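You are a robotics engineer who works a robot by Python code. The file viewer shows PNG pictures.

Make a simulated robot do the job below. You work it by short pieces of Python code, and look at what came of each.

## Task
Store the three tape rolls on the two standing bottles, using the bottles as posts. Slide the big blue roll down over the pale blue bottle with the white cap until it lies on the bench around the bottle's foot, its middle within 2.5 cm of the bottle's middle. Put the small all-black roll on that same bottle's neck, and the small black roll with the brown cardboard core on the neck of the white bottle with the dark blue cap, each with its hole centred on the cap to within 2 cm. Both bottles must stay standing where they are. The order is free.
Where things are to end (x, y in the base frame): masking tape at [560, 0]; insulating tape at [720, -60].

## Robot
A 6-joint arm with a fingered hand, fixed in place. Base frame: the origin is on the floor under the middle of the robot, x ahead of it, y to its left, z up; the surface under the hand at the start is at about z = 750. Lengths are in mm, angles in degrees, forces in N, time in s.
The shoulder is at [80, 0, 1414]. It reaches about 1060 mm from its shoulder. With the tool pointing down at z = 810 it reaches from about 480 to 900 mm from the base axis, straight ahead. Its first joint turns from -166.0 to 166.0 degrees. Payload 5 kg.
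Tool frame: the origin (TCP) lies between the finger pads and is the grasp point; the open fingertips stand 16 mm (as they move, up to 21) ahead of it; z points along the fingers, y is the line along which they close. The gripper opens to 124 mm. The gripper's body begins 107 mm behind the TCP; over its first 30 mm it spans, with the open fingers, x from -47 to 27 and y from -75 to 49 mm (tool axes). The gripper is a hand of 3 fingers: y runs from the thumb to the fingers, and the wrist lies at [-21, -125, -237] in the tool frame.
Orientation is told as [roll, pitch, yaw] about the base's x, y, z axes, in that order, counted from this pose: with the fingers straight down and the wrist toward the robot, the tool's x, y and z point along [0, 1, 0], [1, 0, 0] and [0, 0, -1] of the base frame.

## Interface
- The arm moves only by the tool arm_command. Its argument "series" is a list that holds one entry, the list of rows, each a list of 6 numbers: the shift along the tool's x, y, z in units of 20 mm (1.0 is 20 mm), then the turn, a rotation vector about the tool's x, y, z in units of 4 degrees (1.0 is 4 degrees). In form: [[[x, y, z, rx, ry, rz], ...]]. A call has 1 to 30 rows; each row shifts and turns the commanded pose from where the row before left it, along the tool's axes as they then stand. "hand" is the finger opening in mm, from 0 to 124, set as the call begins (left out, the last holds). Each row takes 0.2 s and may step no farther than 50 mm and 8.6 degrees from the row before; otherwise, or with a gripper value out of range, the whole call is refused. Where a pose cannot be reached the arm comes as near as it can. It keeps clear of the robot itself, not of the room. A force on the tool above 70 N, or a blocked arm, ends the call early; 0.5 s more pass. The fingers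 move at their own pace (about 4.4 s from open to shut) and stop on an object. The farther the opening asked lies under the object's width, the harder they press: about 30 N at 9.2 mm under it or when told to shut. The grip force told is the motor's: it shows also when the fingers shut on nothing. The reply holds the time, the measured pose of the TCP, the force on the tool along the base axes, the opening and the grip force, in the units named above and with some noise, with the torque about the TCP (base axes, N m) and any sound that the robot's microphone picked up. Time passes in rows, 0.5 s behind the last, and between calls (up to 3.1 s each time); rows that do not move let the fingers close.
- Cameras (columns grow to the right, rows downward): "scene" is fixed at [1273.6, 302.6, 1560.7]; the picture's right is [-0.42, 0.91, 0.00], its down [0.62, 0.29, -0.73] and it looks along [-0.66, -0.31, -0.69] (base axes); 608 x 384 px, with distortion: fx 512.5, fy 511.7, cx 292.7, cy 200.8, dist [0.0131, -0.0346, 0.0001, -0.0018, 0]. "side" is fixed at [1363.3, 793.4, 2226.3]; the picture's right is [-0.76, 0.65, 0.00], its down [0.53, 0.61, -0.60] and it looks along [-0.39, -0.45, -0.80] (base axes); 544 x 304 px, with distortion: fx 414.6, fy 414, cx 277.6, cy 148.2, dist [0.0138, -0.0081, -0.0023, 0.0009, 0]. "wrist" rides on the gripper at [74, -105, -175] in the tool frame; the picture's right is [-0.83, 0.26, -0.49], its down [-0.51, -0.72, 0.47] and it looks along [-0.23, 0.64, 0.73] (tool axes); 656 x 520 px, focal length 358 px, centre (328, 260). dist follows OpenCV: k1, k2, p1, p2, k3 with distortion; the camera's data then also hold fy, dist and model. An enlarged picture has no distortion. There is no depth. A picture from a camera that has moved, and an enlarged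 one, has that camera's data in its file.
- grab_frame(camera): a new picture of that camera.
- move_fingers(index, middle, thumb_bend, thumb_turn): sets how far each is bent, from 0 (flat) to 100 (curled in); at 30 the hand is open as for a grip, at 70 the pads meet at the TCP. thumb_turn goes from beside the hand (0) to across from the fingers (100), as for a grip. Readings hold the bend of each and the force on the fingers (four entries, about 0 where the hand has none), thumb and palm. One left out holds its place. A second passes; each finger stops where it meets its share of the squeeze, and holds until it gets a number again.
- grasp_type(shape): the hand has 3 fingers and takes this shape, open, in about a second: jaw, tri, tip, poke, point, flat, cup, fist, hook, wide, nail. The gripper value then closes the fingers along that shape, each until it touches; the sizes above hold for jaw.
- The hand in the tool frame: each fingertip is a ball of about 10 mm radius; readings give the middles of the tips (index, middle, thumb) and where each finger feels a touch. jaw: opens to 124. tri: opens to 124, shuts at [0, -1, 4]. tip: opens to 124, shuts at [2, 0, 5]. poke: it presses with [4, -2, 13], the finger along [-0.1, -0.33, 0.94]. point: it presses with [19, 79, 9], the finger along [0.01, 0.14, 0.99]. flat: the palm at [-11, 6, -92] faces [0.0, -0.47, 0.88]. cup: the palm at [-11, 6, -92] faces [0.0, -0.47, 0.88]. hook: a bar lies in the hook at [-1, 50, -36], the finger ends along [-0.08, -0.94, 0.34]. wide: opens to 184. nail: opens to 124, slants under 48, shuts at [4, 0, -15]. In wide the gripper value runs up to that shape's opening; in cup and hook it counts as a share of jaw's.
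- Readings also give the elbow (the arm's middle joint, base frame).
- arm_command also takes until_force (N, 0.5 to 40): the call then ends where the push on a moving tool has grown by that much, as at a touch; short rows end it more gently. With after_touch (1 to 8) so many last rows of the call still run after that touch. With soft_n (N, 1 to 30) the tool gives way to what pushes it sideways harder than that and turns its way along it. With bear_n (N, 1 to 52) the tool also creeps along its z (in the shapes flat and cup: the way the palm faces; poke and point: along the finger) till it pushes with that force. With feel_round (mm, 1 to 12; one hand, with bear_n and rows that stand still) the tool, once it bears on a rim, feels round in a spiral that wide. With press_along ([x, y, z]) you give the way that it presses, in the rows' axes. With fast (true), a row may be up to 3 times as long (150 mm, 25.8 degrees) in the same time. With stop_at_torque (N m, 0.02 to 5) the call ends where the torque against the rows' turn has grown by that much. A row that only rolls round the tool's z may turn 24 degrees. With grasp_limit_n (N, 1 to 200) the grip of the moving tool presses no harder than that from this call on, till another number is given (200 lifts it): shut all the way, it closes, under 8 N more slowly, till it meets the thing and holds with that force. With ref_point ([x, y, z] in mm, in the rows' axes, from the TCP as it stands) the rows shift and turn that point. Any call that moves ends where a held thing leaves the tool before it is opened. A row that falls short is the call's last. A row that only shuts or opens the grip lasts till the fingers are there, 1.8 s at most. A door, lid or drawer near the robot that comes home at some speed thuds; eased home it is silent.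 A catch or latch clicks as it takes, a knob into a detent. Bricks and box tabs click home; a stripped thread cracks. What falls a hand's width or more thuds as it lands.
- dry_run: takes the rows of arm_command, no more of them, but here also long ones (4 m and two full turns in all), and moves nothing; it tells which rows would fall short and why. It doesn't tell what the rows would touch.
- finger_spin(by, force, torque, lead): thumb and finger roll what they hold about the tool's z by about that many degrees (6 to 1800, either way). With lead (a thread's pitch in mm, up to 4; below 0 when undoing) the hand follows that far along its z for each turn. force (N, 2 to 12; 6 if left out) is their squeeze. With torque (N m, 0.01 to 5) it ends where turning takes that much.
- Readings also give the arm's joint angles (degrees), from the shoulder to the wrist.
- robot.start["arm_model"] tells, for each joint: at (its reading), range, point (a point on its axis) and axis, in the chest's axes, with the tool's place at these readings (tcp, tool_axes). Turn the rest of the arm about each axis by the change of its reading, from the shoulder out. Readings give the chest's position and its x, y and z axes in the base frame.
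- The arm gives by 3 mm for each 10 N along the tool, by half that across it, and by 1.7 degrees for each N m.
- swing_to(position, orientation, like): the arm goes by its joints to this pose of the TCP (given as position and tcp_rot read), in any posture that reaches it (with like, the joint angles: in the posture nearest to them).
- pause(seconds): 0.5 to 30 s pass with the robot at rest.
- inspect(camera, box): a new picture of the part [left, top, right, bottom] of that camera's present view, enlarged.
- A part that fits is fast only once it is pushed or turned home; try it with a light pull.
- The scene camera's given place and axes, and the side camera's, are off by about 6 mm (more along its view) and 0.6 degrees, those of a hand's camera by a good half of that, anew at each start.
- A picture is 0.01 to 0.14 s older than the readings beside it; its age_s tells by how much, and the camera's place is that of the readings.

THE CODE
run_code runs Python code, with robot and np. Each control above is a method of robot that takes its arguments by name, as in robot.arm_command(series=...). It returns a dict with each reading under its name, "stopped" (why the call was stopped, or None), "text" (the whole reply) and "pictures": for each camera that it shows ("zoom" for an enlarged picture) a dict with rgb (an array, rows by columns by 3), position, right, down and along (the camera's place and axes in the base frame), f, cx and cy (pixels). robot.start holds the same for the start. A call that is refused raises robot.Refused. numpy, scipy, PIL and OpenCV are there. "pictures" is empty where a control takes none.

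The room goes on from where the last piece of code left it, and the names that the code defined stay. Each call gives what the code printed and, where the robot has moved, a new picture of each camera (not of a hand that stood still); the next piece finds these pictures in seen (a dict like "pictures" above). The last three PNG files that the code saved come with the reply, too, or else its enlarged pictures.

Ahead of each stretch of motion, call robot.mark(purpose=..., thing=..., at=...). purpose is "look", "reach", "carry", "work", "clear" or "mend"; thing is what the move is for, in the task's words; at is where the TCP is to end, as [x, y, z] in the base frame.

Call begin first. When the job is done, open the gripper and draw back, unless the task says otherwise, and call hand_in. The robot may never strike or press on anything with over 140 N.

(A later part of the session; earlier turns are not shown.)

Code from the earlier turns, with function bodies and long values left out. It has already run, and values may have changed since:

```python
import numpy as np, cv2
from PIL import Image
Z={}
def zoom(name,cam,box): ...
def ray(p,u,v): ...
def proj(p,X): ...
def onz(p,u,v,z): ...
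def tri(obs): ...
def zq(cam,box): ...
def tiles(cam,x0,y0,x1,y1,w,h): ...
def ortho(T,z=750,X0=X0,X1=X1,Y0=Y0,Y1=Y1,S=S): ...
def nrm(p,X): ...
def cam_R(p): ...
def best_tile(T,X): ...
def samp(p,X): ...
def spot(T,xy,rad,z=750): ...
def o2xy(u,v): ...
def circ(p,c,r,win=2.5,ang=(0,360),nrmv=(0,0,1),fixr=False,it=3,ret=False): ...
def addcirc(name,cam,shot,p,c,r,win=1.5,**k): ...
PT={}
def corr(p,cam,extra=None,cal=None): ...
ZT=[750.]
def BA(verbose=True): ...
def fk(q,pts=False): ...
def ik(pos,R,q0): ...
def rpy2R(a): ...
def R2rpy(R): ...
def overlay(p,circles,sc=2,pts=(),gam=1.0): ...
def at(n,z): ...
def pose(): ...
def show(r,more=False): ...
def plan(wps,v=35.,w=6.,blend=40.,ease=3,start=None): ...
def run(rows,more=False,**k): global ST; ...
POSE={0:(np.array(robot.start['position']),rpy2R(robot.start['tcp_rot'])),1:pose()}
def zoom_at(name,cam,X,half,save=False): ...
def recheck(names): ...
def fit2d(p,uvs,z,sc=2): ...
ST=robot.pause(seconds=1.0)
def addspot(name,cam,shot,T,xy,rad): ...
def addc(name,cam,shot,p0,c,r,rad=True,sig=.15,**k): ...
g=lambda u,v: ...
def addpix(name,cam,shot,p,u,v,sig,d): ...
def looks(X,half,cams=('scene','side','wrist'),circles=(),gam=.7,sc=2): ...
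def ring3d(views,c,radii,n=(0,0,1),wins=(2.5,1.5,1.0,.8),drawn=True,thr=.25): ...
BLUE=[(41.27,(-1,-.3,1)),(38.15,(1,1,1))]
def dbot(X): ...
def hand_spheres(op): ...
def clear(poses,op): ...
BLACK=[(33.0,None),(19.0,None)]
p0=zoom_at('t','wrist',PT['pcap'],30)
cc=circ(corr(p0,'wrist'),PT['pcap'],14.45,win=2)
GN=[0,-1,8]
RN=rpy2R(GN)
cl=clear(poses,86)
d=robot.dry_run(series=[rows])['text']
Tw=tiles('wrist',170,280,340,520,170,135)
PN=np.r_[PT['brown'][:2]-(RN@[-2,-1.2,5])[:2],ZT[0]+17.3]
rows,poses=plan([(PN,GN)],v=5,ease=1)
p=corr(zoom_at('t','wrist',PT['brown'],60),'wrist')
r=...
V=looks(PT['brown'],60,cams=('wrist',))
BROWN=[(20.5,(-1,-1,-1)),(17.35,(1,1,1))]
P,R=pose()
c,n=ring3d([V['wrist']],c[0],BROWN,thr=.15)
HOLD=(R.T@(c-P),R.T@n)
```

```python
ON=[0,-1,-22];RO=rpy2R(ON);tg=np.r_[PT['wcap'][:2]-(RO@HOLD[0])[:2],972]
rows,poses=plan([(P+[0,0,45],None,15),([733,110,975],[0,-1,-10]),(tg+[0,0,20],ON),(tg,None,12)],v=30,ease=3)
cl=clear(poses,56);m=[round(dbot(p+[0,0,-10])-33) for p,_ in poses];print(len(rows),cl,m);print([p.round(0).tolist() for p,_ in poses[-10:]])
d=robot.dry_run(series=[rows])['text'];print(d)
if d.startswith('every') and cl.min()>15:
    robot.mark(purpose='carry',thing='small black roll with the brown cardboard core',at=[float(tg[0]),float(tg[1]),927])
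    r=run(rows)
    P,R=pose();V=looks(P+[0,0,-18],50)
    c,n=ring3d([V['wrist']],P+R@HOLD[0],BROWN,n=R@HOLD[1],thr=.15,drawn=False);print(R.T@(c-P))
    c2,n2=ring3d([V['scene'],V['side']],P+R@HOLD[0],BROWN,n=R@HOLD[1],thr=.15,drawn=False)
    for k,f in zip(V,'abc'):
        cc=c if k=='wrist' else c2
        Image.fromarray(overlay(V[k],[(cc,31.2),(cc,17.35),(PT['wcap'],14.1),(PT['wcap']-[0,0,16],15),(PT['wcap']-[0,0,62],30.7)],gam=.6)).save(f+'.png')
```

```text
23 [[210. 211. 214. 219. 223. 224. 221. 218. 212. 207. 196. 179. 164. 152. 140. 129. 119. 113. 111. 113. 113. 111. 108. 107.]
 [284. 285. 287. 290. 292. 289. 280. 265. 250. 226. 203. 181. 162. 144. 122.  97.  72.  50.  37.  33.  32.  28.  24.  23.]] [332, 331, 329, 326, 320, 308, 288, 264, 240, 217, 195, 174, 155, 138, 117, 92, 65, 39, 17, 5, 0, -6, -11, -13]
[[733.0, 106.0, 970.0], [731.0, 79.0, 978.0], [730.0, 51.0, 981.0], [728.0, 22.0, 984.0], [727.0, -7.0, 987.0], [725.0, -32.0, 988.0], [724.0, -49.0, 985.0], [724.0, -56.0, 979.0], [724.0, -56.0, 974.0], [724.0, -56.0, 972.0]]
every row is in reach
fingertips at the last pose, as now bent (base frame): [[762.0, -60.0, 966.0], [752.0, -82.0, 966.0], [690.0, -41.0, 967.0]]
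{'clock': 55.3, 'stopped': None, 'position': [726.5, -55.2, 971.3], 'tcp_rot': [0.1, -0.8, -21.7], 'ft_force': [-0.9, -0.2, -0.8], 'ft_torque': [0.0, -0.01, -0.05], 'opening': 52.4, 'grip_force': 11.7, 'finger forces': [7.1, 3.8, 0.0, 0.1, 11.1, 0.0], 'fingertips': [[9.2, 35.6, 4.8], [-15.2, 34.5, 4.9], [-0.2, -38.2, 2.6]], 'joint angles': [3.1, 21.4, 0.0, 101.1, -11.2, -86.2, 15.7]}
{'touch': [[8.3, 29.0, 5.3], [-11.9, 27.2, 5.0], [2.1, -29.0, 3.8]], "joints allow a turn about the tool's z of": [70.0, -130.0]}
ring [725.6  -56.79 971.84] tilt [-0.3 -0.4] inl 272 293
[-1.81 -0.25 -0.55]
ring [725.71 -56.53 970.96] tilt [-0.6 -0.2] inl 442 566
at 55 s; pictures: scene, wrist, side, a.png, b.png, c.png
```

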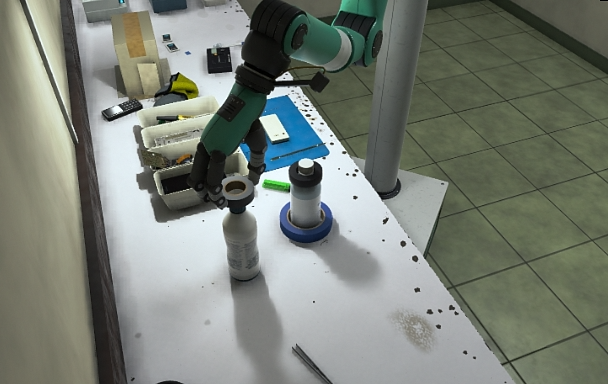

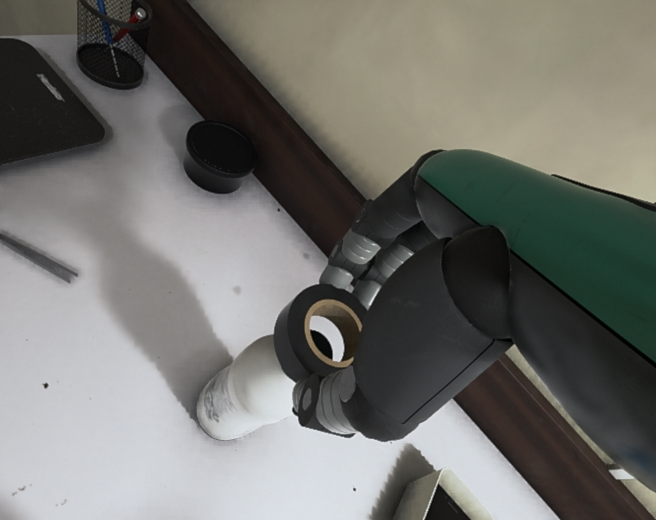

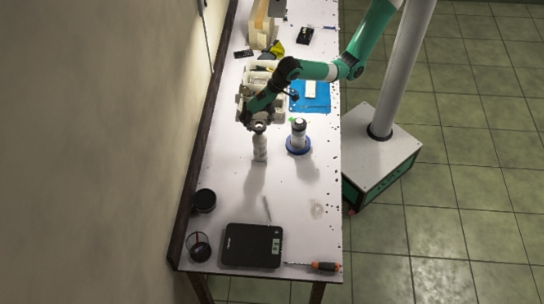

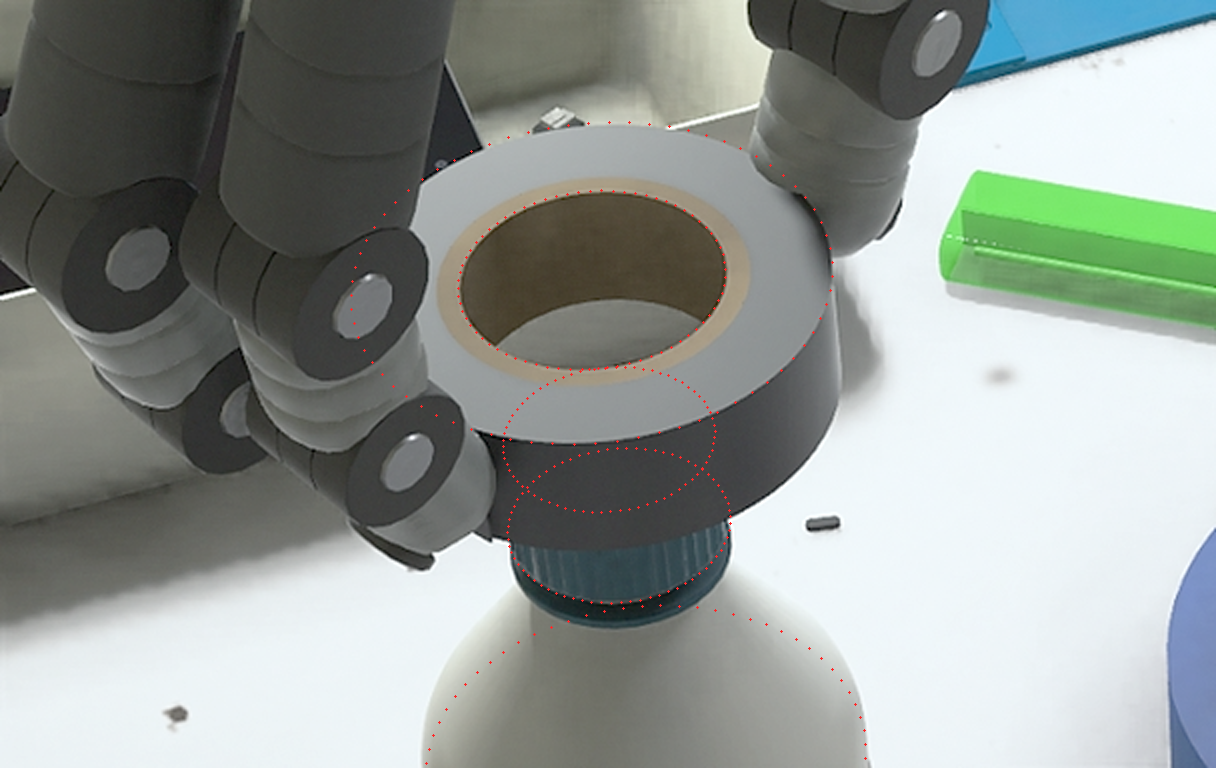

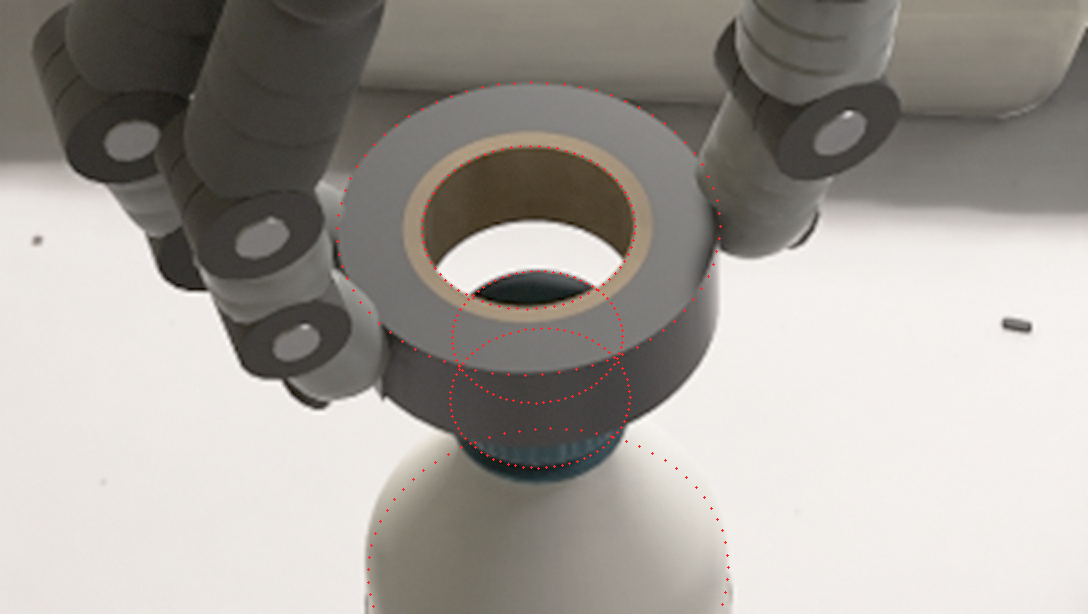

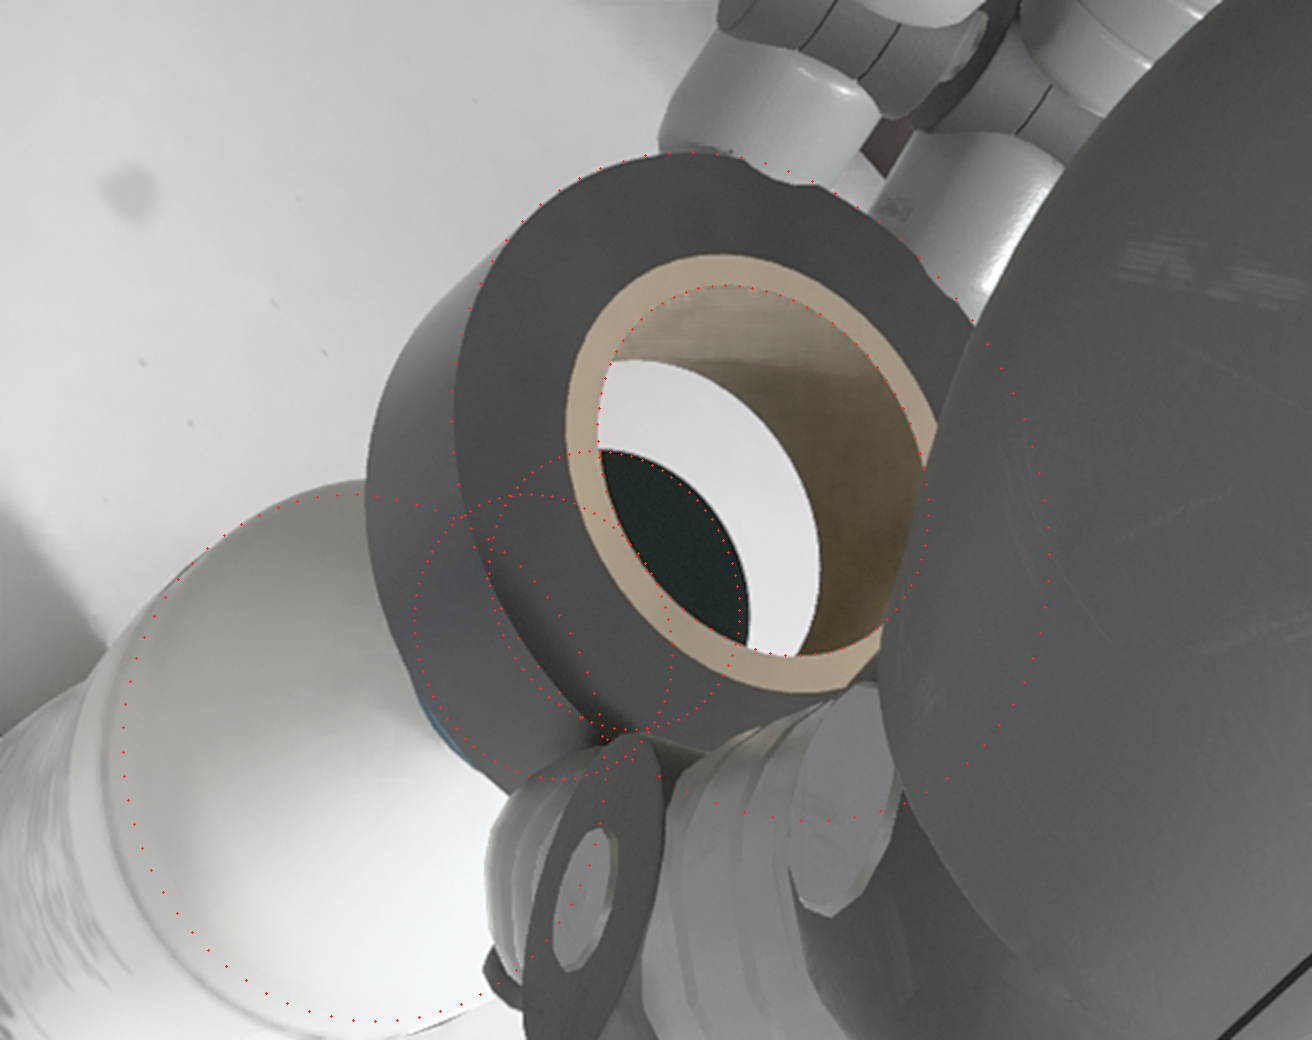

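```python
c=(c+c2)/2;HOLD=(R.T@(c-P),R.T@n2);xy=P[:2]+(PT['wcap']-c)[:2]
rows,poses=plan([([*xy,P[2]-7.5],None)],v=4,ease=1);r=run(rows)
def meas():
    global P,R,V,c,n
    P,R=pose();V=looks(P+[0,0,-12],50)
    c,n=ring3d(list(V.values()),P+R@HOLD[0],BROWN,n=R@HOLD[1],thr=.15,drawn=False)
    for k,f in zip(V,'abc'): Image.fromarray(overlay(V[k],[(c,31.2),(c,17.35),(PT['wcap'],14.1)],gam=.6)).save(f+'.png')
    e=(PT['wcap']-(c-19*n))[:2];print('off',e);return e
e=meas()
if np.linalg.norm(e)<1.3:
    xy=P[:2]+.7*e
    rows,poses=plan([([*xy,P[2]-3],None,3),([*xy,932],None,4),([*xy,921],None,1.5)],ease=1)
    r=run(rows,until_force=1.8);meas()
```

```text
{'clock': 56.1, 'stopped': None, 'position': [723.2, -56.9, 963.0], 'tcp_rot': [0.1, -0.8, -21.7], 'ft_force': [-1.1, 0.1, -0.9], 'ft_torque': [-0.01, -0.01, -0.01], 'opening': 52.4, 'grip_force': 11.9, 'finger forces': [7.1, 3.7, 0.0, 0.1, 11.2, 0.0], 'fingertips': [[9.2, 35.6, 4.8], [-15.2, 34.5, 4.9], [-0.2, -38.2, 2.6]], 'joint angles': [3.3, 20.6, 0.0, 101.1, -11.1, -85.4, 15.7]}
{'touch': [[7.7, 28.9, 5.0], [-11.5, 27.3, 4.2], [2.3, -30.3, 4.1]], "joints allow a turn about the tool's z of": [70.0, -130.0]}
ring [722.18 -58.08 962.87] tilt [-0.4 -0.5] inl 732 878
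off [1.75 0.12]
at 56 s; pictures: scene, wrist, side, a.png, b.png, c.png
```

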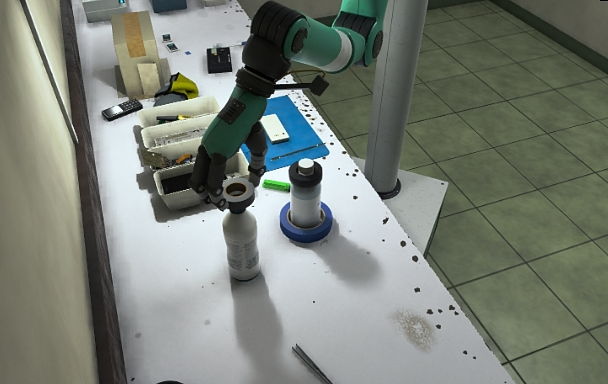

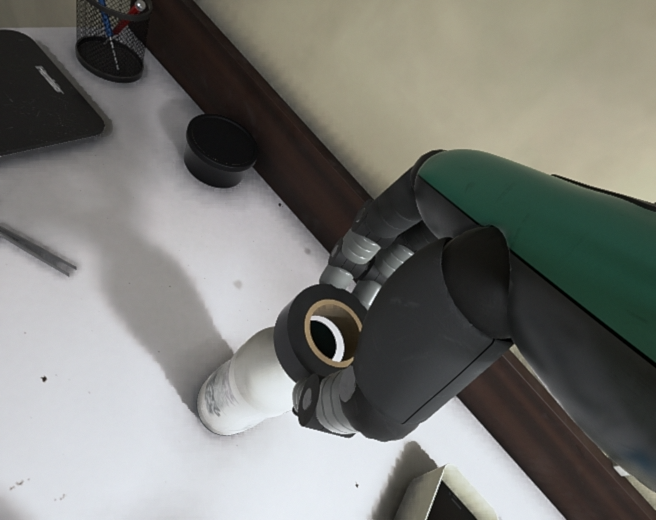

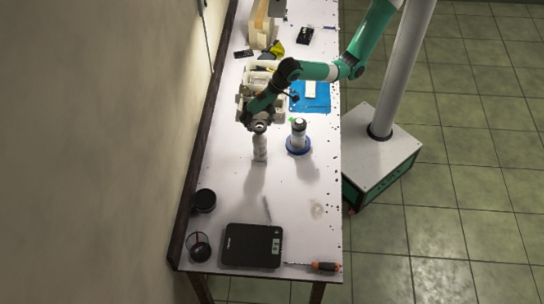

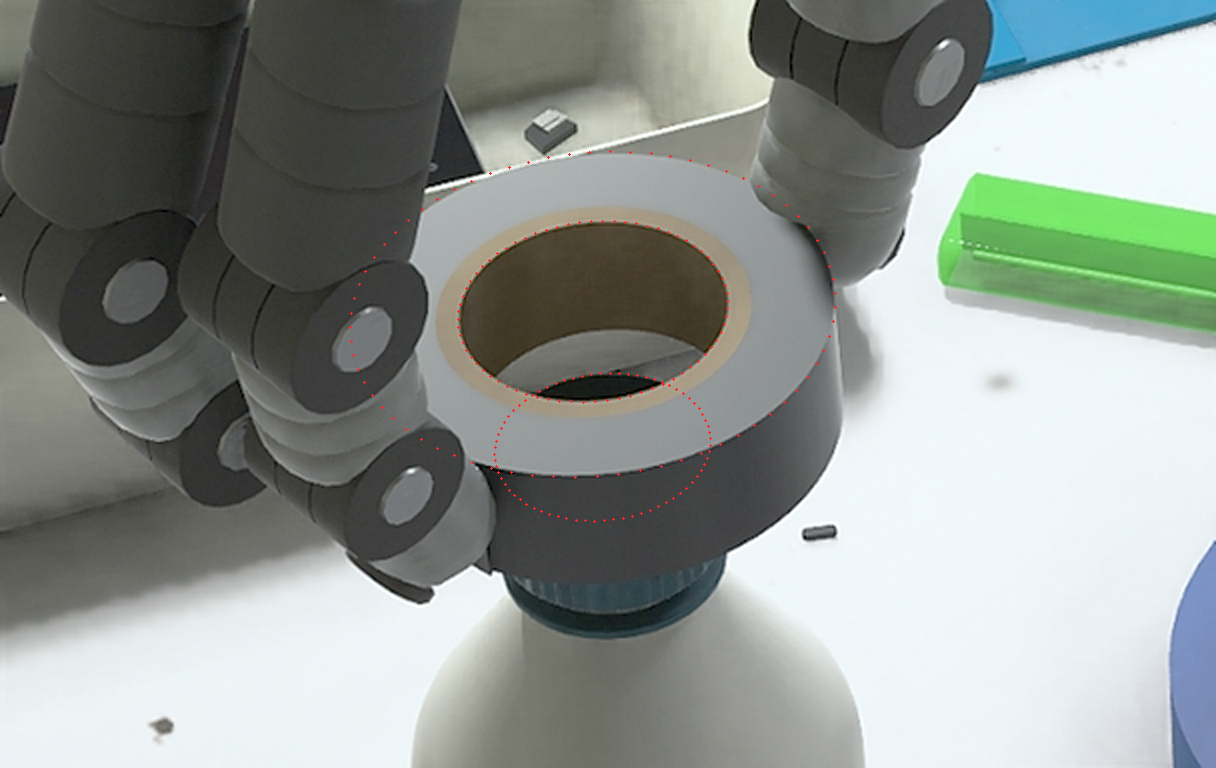

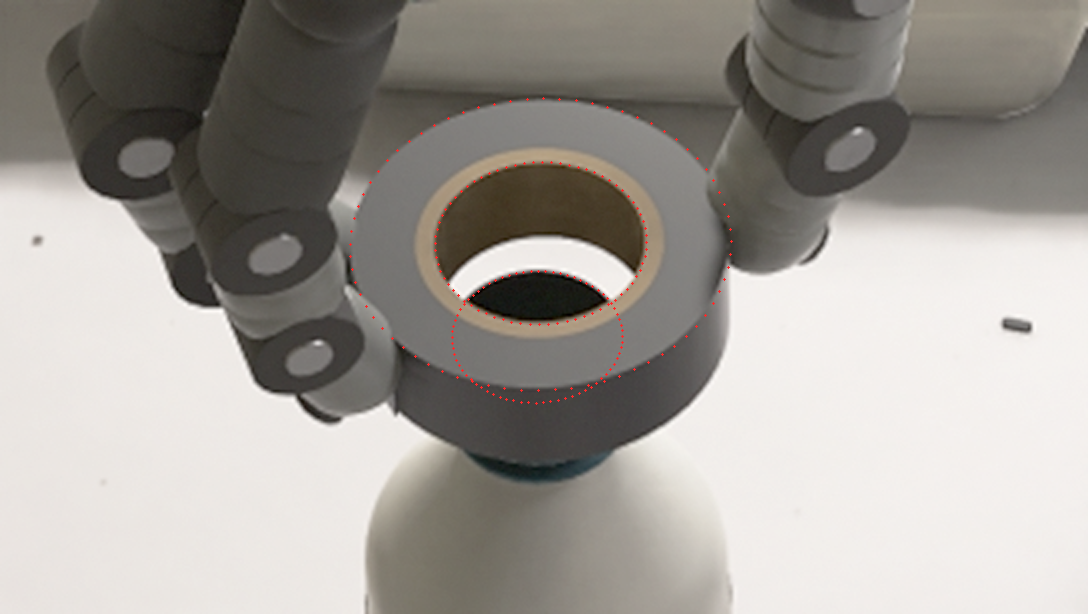

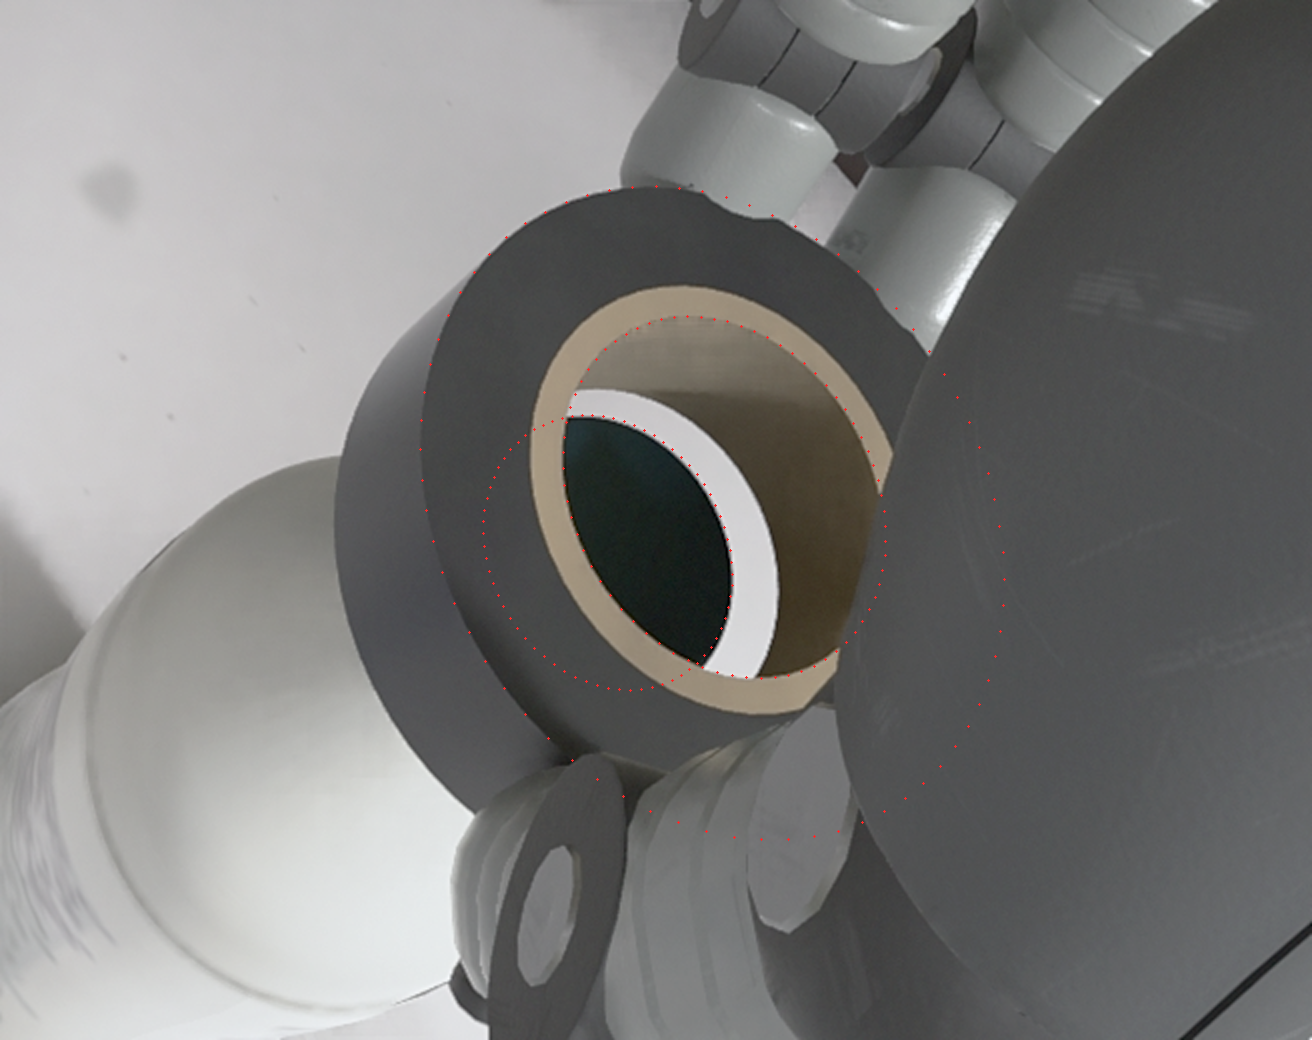

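```python
import re,ast
def cmdpos(N=10):
    P,R=pose();o=[]
    for i in range(N):
        d=np.ones(3)*((i+.5)/N-.5)
        t=robot.dry_run(series=[[[float(x) for x in R.T@d/20]+[0,0,0]]])['text']
        F=np.array(ast.literal_eval(t.split('(base frame):')[1].strip().split('\n')[0]))
        o.append((F-np.array(ST['fingertips'])@R.T).mean(0)-d)
    return np.mean(o,0)
C=cmdpos();print('commanded',C,'measured',P,'wanted',P[:2]+e)
dxy=P[:2]+e-C[:2];print(dxy)
if np.linalg.norm(dxy)<2.5:
    xy=P[:2]+dxy
    rows,poses=plan([([*xy,P[2]-2.5],None,2.5),([*xy,934],None,4)],ease=1)
    r=run(rows,until_force=2);e=meas()
    for k,p in V.items(): print(k,circ(p,PT['wcap'],14.1,win=2,fixr=True))
```

```text
commanded [723.7  -56.3  962.65] measured [723.2 -56.9 963. ] wanted [724.95 -56.78]
[ 1.25 -0.48]
{'clock': 58.4, 'stopped': None, 'position': [724.1, -57.5, 934.2], 'tcp_rot': [0.1, -0.8, -21.7], 'ft_force': [-0.7, -0.3, 0.0], 'ft_torque': [0.02, 0.0, 0.01], 'opening': 52.4, 'grip_force': 11.8, 'finger forces': [7.1, 3.6, 0.0, 0.0, 11.2, 0.0], 'fingertips': [[9.2, 35.6, 4.8], [-15.2, 34.5, 4.9], [-0.2, -38.2, 2.6]], 'joint angles': [3.3, 19.1, 0.0, 98.6, -11.2, -81.5, 16.5]}
{'touch': [[8.3, 30.0, 4.7], [-12.1, 26.6, 4.6], [3.3, -29.8, 4.7]], "joints allow a turn about the tool's z of": [80.0, -150.0]}
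ring [723.48 -57.2  935.76] tilt [-0.  -1.1] inl 559 825
off [ 0.58 -0.98]
scene (array([723.96, -57.55, 940.44]), np.float64(14.1), np.float64(0.79))
side (array([724.06, -58.2 , 940.44]), np.float64(14.1), np.float64(0.87))
wrist (array([724.71, -57.93, 940.44]), np.float64(14.1), np.float64(0.64))
at 58 s; pictures: scene, wrist, side, a.png, b.png, c.png
```

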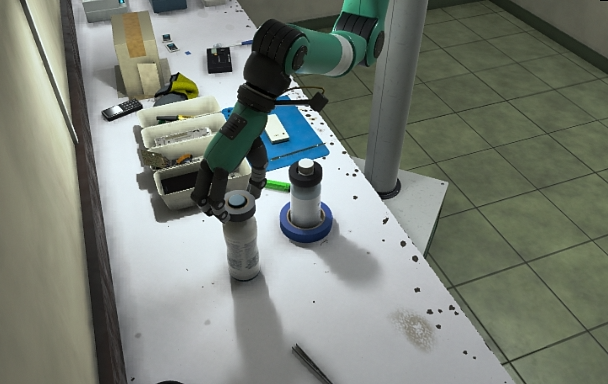

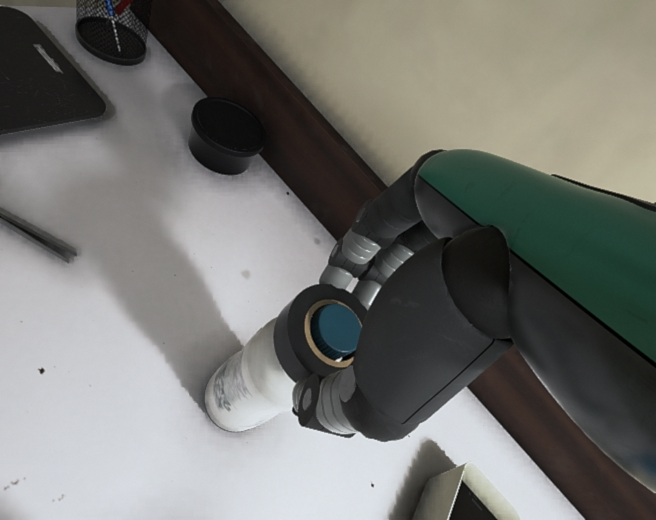

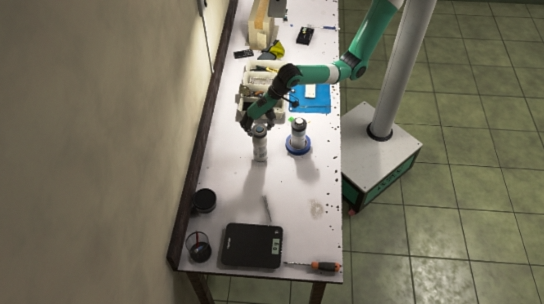

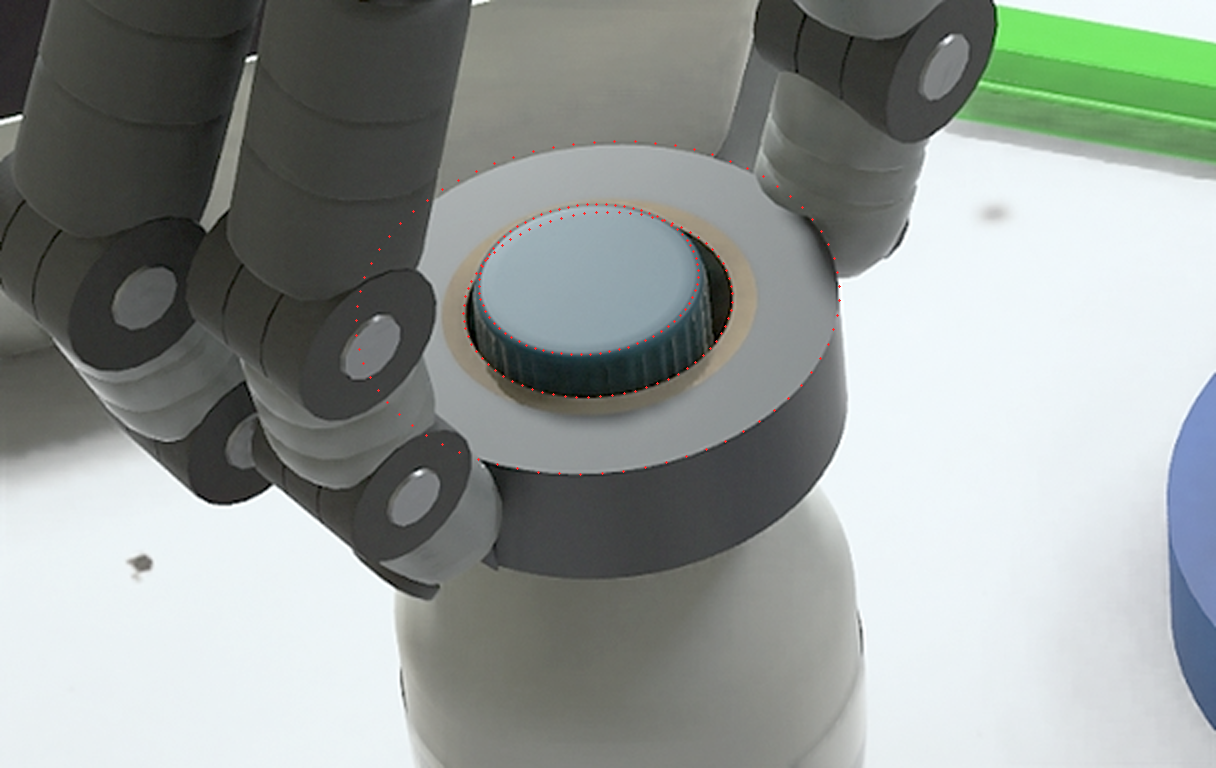

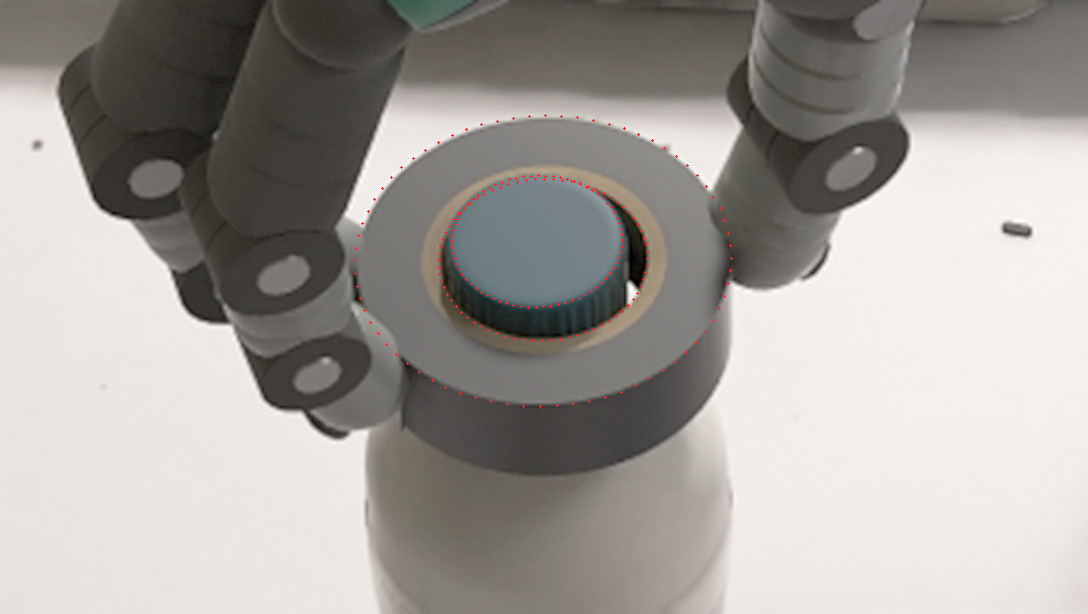

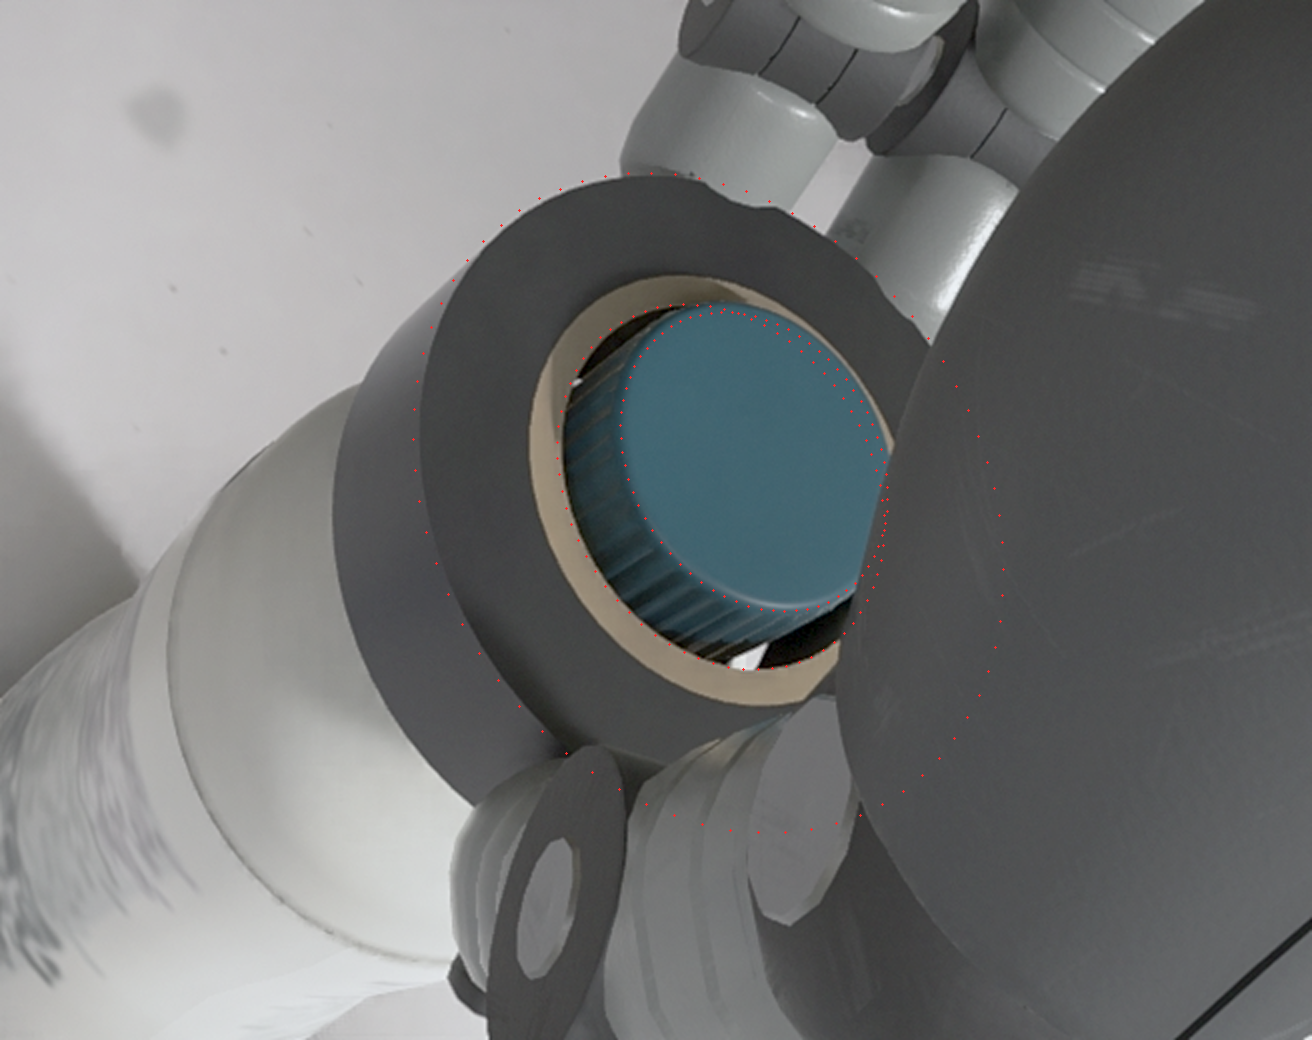

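```python
rows,poses=plan([(P+[0.1,-.8,-12.5],None)],v=1.6,ease=1)
r=run(rows,until_force=1.6);e=meas()
for k,p in V.items(): print(k,circ(p,PT['wcap'],14.1,win=2,fixr=True))
```

```text
{'clock': 60.5, 'stopped': "stopped in row 8: the force on the tool changed by as much as was asked; the commanded pose now lies on the row's line, as far along as the tool got", 'position': [724.6, -56.7, 926.6], 'tcp_rot': [0.2, -0.8, -21.7], 'ft_force': [-0.2, 0.5, 1.5], 'ft_torque': [0.05, 0.04, 0.01], 'opening': 52.4, 'grip_force': 11.8, 'finger forces': [7.1, 3.7, 0.0, 0.1, 11.3, 0.1], 'fingertips': [[9.2, 35.6, 4.8], [-15.2, 34.5, 4.9], [-0.2, -38.2, 2.6]], 'joint angles': [3.4, 18.7, 0.0, 97.5, -11.2, -80.0, 16.8]}
{'touch': [[8.2, 28.9, 5.1], [-11.9, 26.8, 4.9], [2.1, -30.3, 3.9]], "joints allow a turn about the tool's z of": [90.0, -140.0], 'stopped in row 8': "the force on the tool changed by as much as was asked; the commanded pose now lies on the row's line, as far along as the tool got"}
ring [724.53 -57.82 925.83] tilt [-0.6 -0.3] inl 510 713
off [-0.67 -0.09]
scene (array([723.97, -57.64, 940.44]), np.float64(14.1), np.float64(0.85))
side (array([724.27, -58.33, 940.44]), np.float64(14.1), np.float64(0.92))
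wrist (array([724.73, -57.3 , 940.44]), np.float64(14.1), np.float64(0.62))
at 61 s; pictures: scene, wrist, side, a.png, b.png, c.png
```

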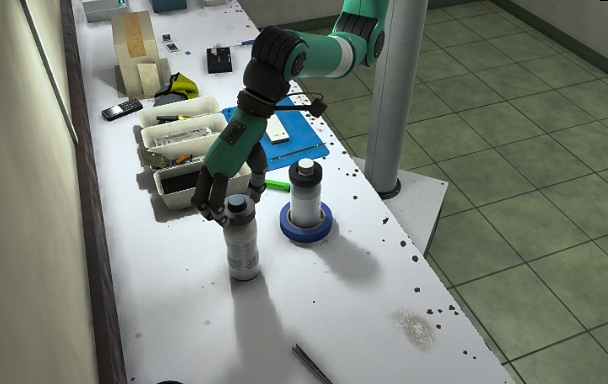

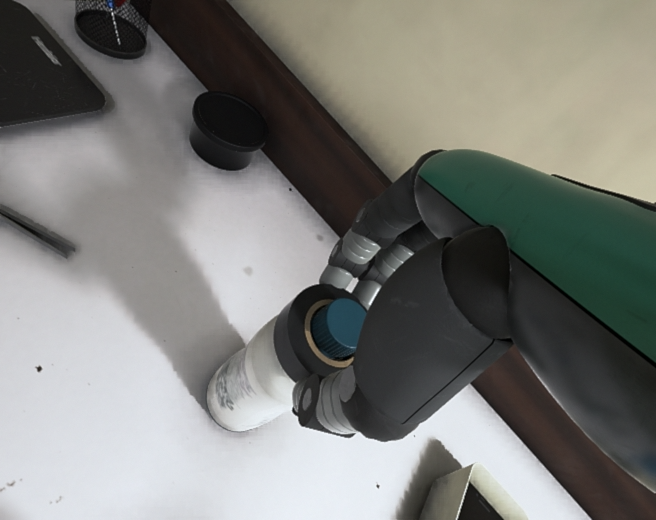

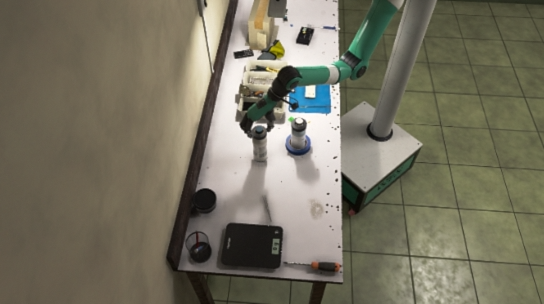

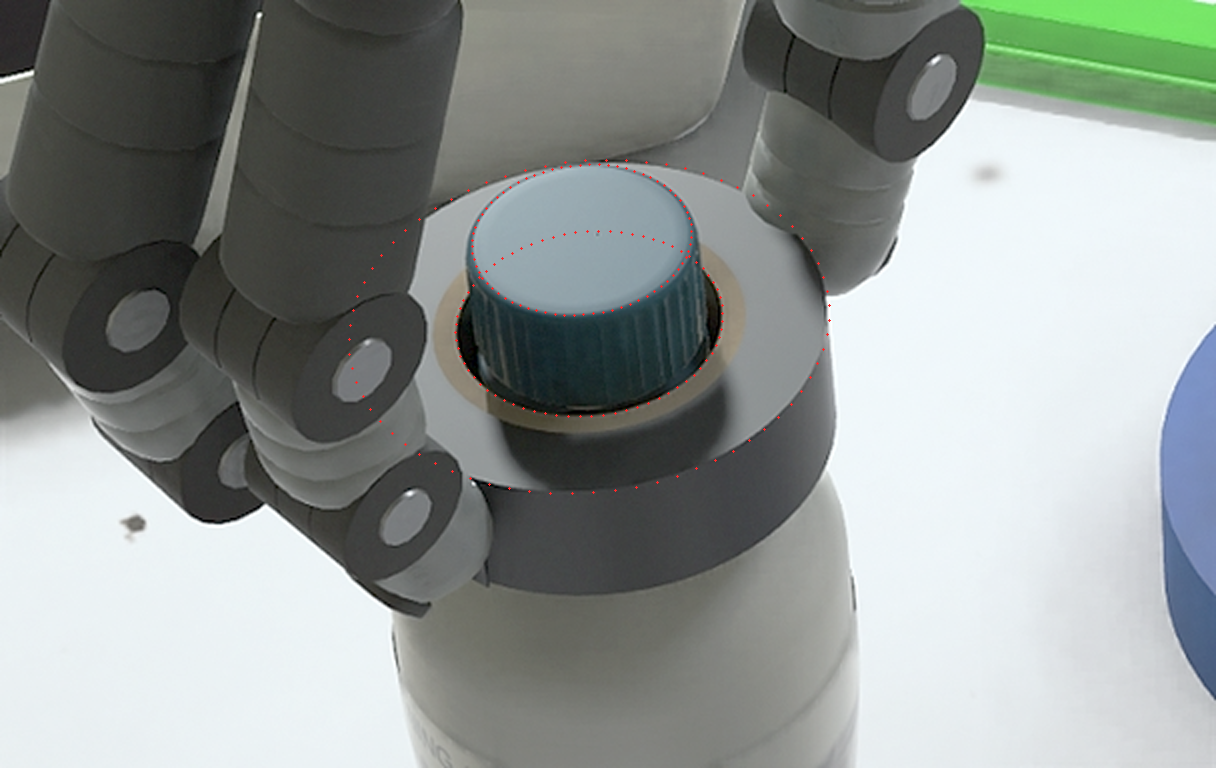

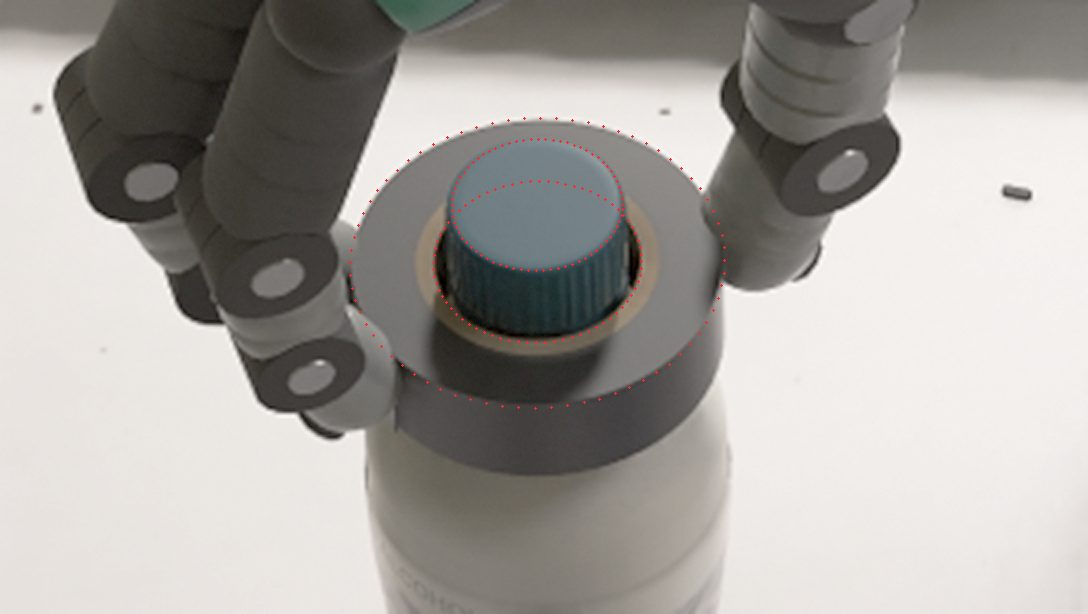

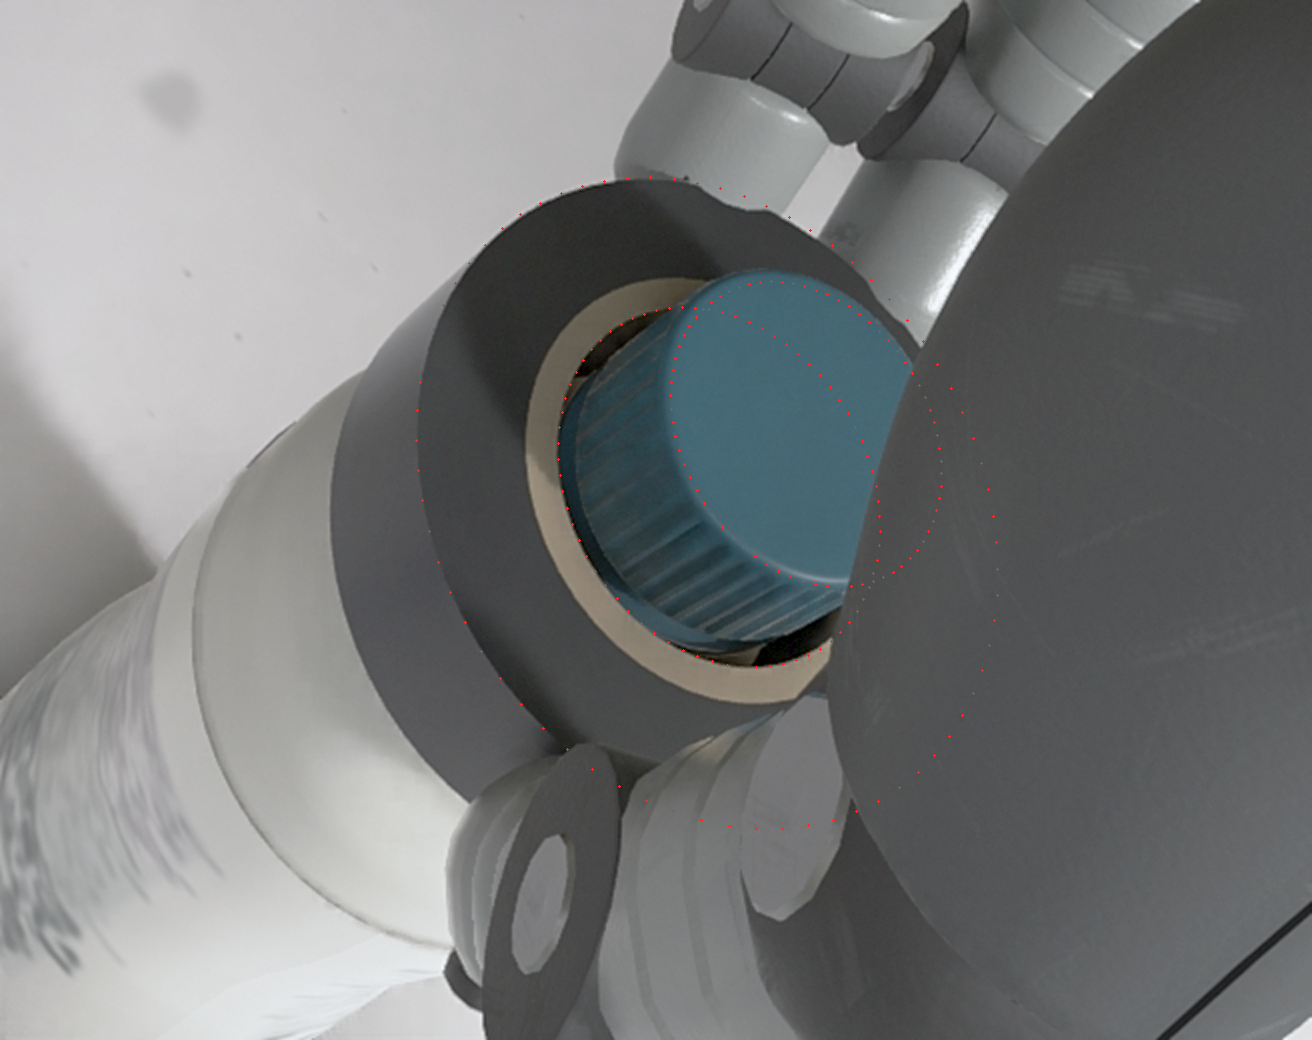

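```python
robot.mark(purpose='clear',thing='small black roll with the brown cardboard core',at=[724,-57,1080])
r=run([[0]*6],hand=80)
rows,poses=plan([([724,-57,1080],None)],v=28,ease=3)
r=run(rows,hand=124)
recheck(['pcap','wcap'])
for name,X,spec,h,thr in [('blue',[560.7,3,774.2],BLUE,75,.25),('black',[560.5,1.5,902.5],BLACK,50,.08),('brown',[724.3,-57.8,925.5],BROWN,50,.15)]:
    vs=[corr(zoom_at('t',cam,np.array(X),h),cam) for cam in('scene','side')];print(name,end=' ');ring3d(vs,X,spec,thr=thr,drawn=False)
Image.fromarray(overlay(zq('scene',[195,145,355,295]),[],gam=.8)).save('a.png')
Image.fromarray(overlay(zq('side',[230,112,330,168]),[],gam=.8)).save('b.png')
```

```text
{'clock': 61.9, 'stopped': None, 'position': [724.6, -56.8, 926.2], 'tcp_rot': [0.1, -0.8, -21.7], 'ft_force': [-0.1, 0.4, -0.2], 'ft_torque': [0.0, -0.04, 0.0], 'opening': 79.1, 'grip_force': 0.0, 'finger forces': [0.0, 0.1, 0.1, 0.0, 0.1, 0.0], 'fingertips': [[7.5, 49.7, 5.1], [-16.7, 48.8, 4.1], [0.1, -50.8, 3.8]], 'joint angles': [3.3, 18.7, 0.0, 97.5, -11.2, -80.0, 16.8]}
{'mean force': [-0.14, -0.12, 0.39], "joints allow a turn about the tool's z of": [90.0, -140.0]}
{'clock': 64.0, 'stopped': None, 'position': [724.2, -57.7, 1077.2], 'tcp_rot': [0.2, -0.8, -21.7], 'ft_force': [0.1, -0.5, 0.1], 'ft_torque': [0.03, 0.02, -0.01], 'opening': 122.2, 'grip_force': 0.0, 'finger forces': [0.0, 0.1, 0.0, 0.0, 0.0, 0.0], 'fingertips': [[8.7, 70.9, 3.7], [-16.5, 71.2, 4.6], [0.4, -72.3, 1.9]], 'joint angles': [3.4, 29.3, 0.0, 107.6, -11.2, -100.2, 12.7]}
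{"joints allow a turn about the tool's z of": [50.0, -90.0]}
pcap scene [560.7   2.2 919.9] (array([560.4 ,   2.23, 919.94]), np.float64(14.45), np.float64(0.88))
pcap side [560.7   2.2 919.9] (array([560.53,   2.08, 919.94]), np.float64(14.47), np.float64(0.98))
wcap scene [724.1 -57.8 940.4] (array([724.04, -57.58, 940.44]), np.float64(14.13), np.float64(0.83))
wcap side [724.1 -57.8 940.4] (array([724.22, -58.33, 940.44]), np.float64(14.18), np.float64(0.88))
blue ring [558.42   2.58 773.81] tilt [-0.5 -0.3] inl 429 528
black ring [560.73   1.57 902.78] tilt [-0.4 -2.1] inl 534 707
brown ring [723.88 -58.44 924.94] tilt [-0.5 -0.9] inl 465 515
at 64 s; pictures: scene, wrist, side, a.png, b.png
```

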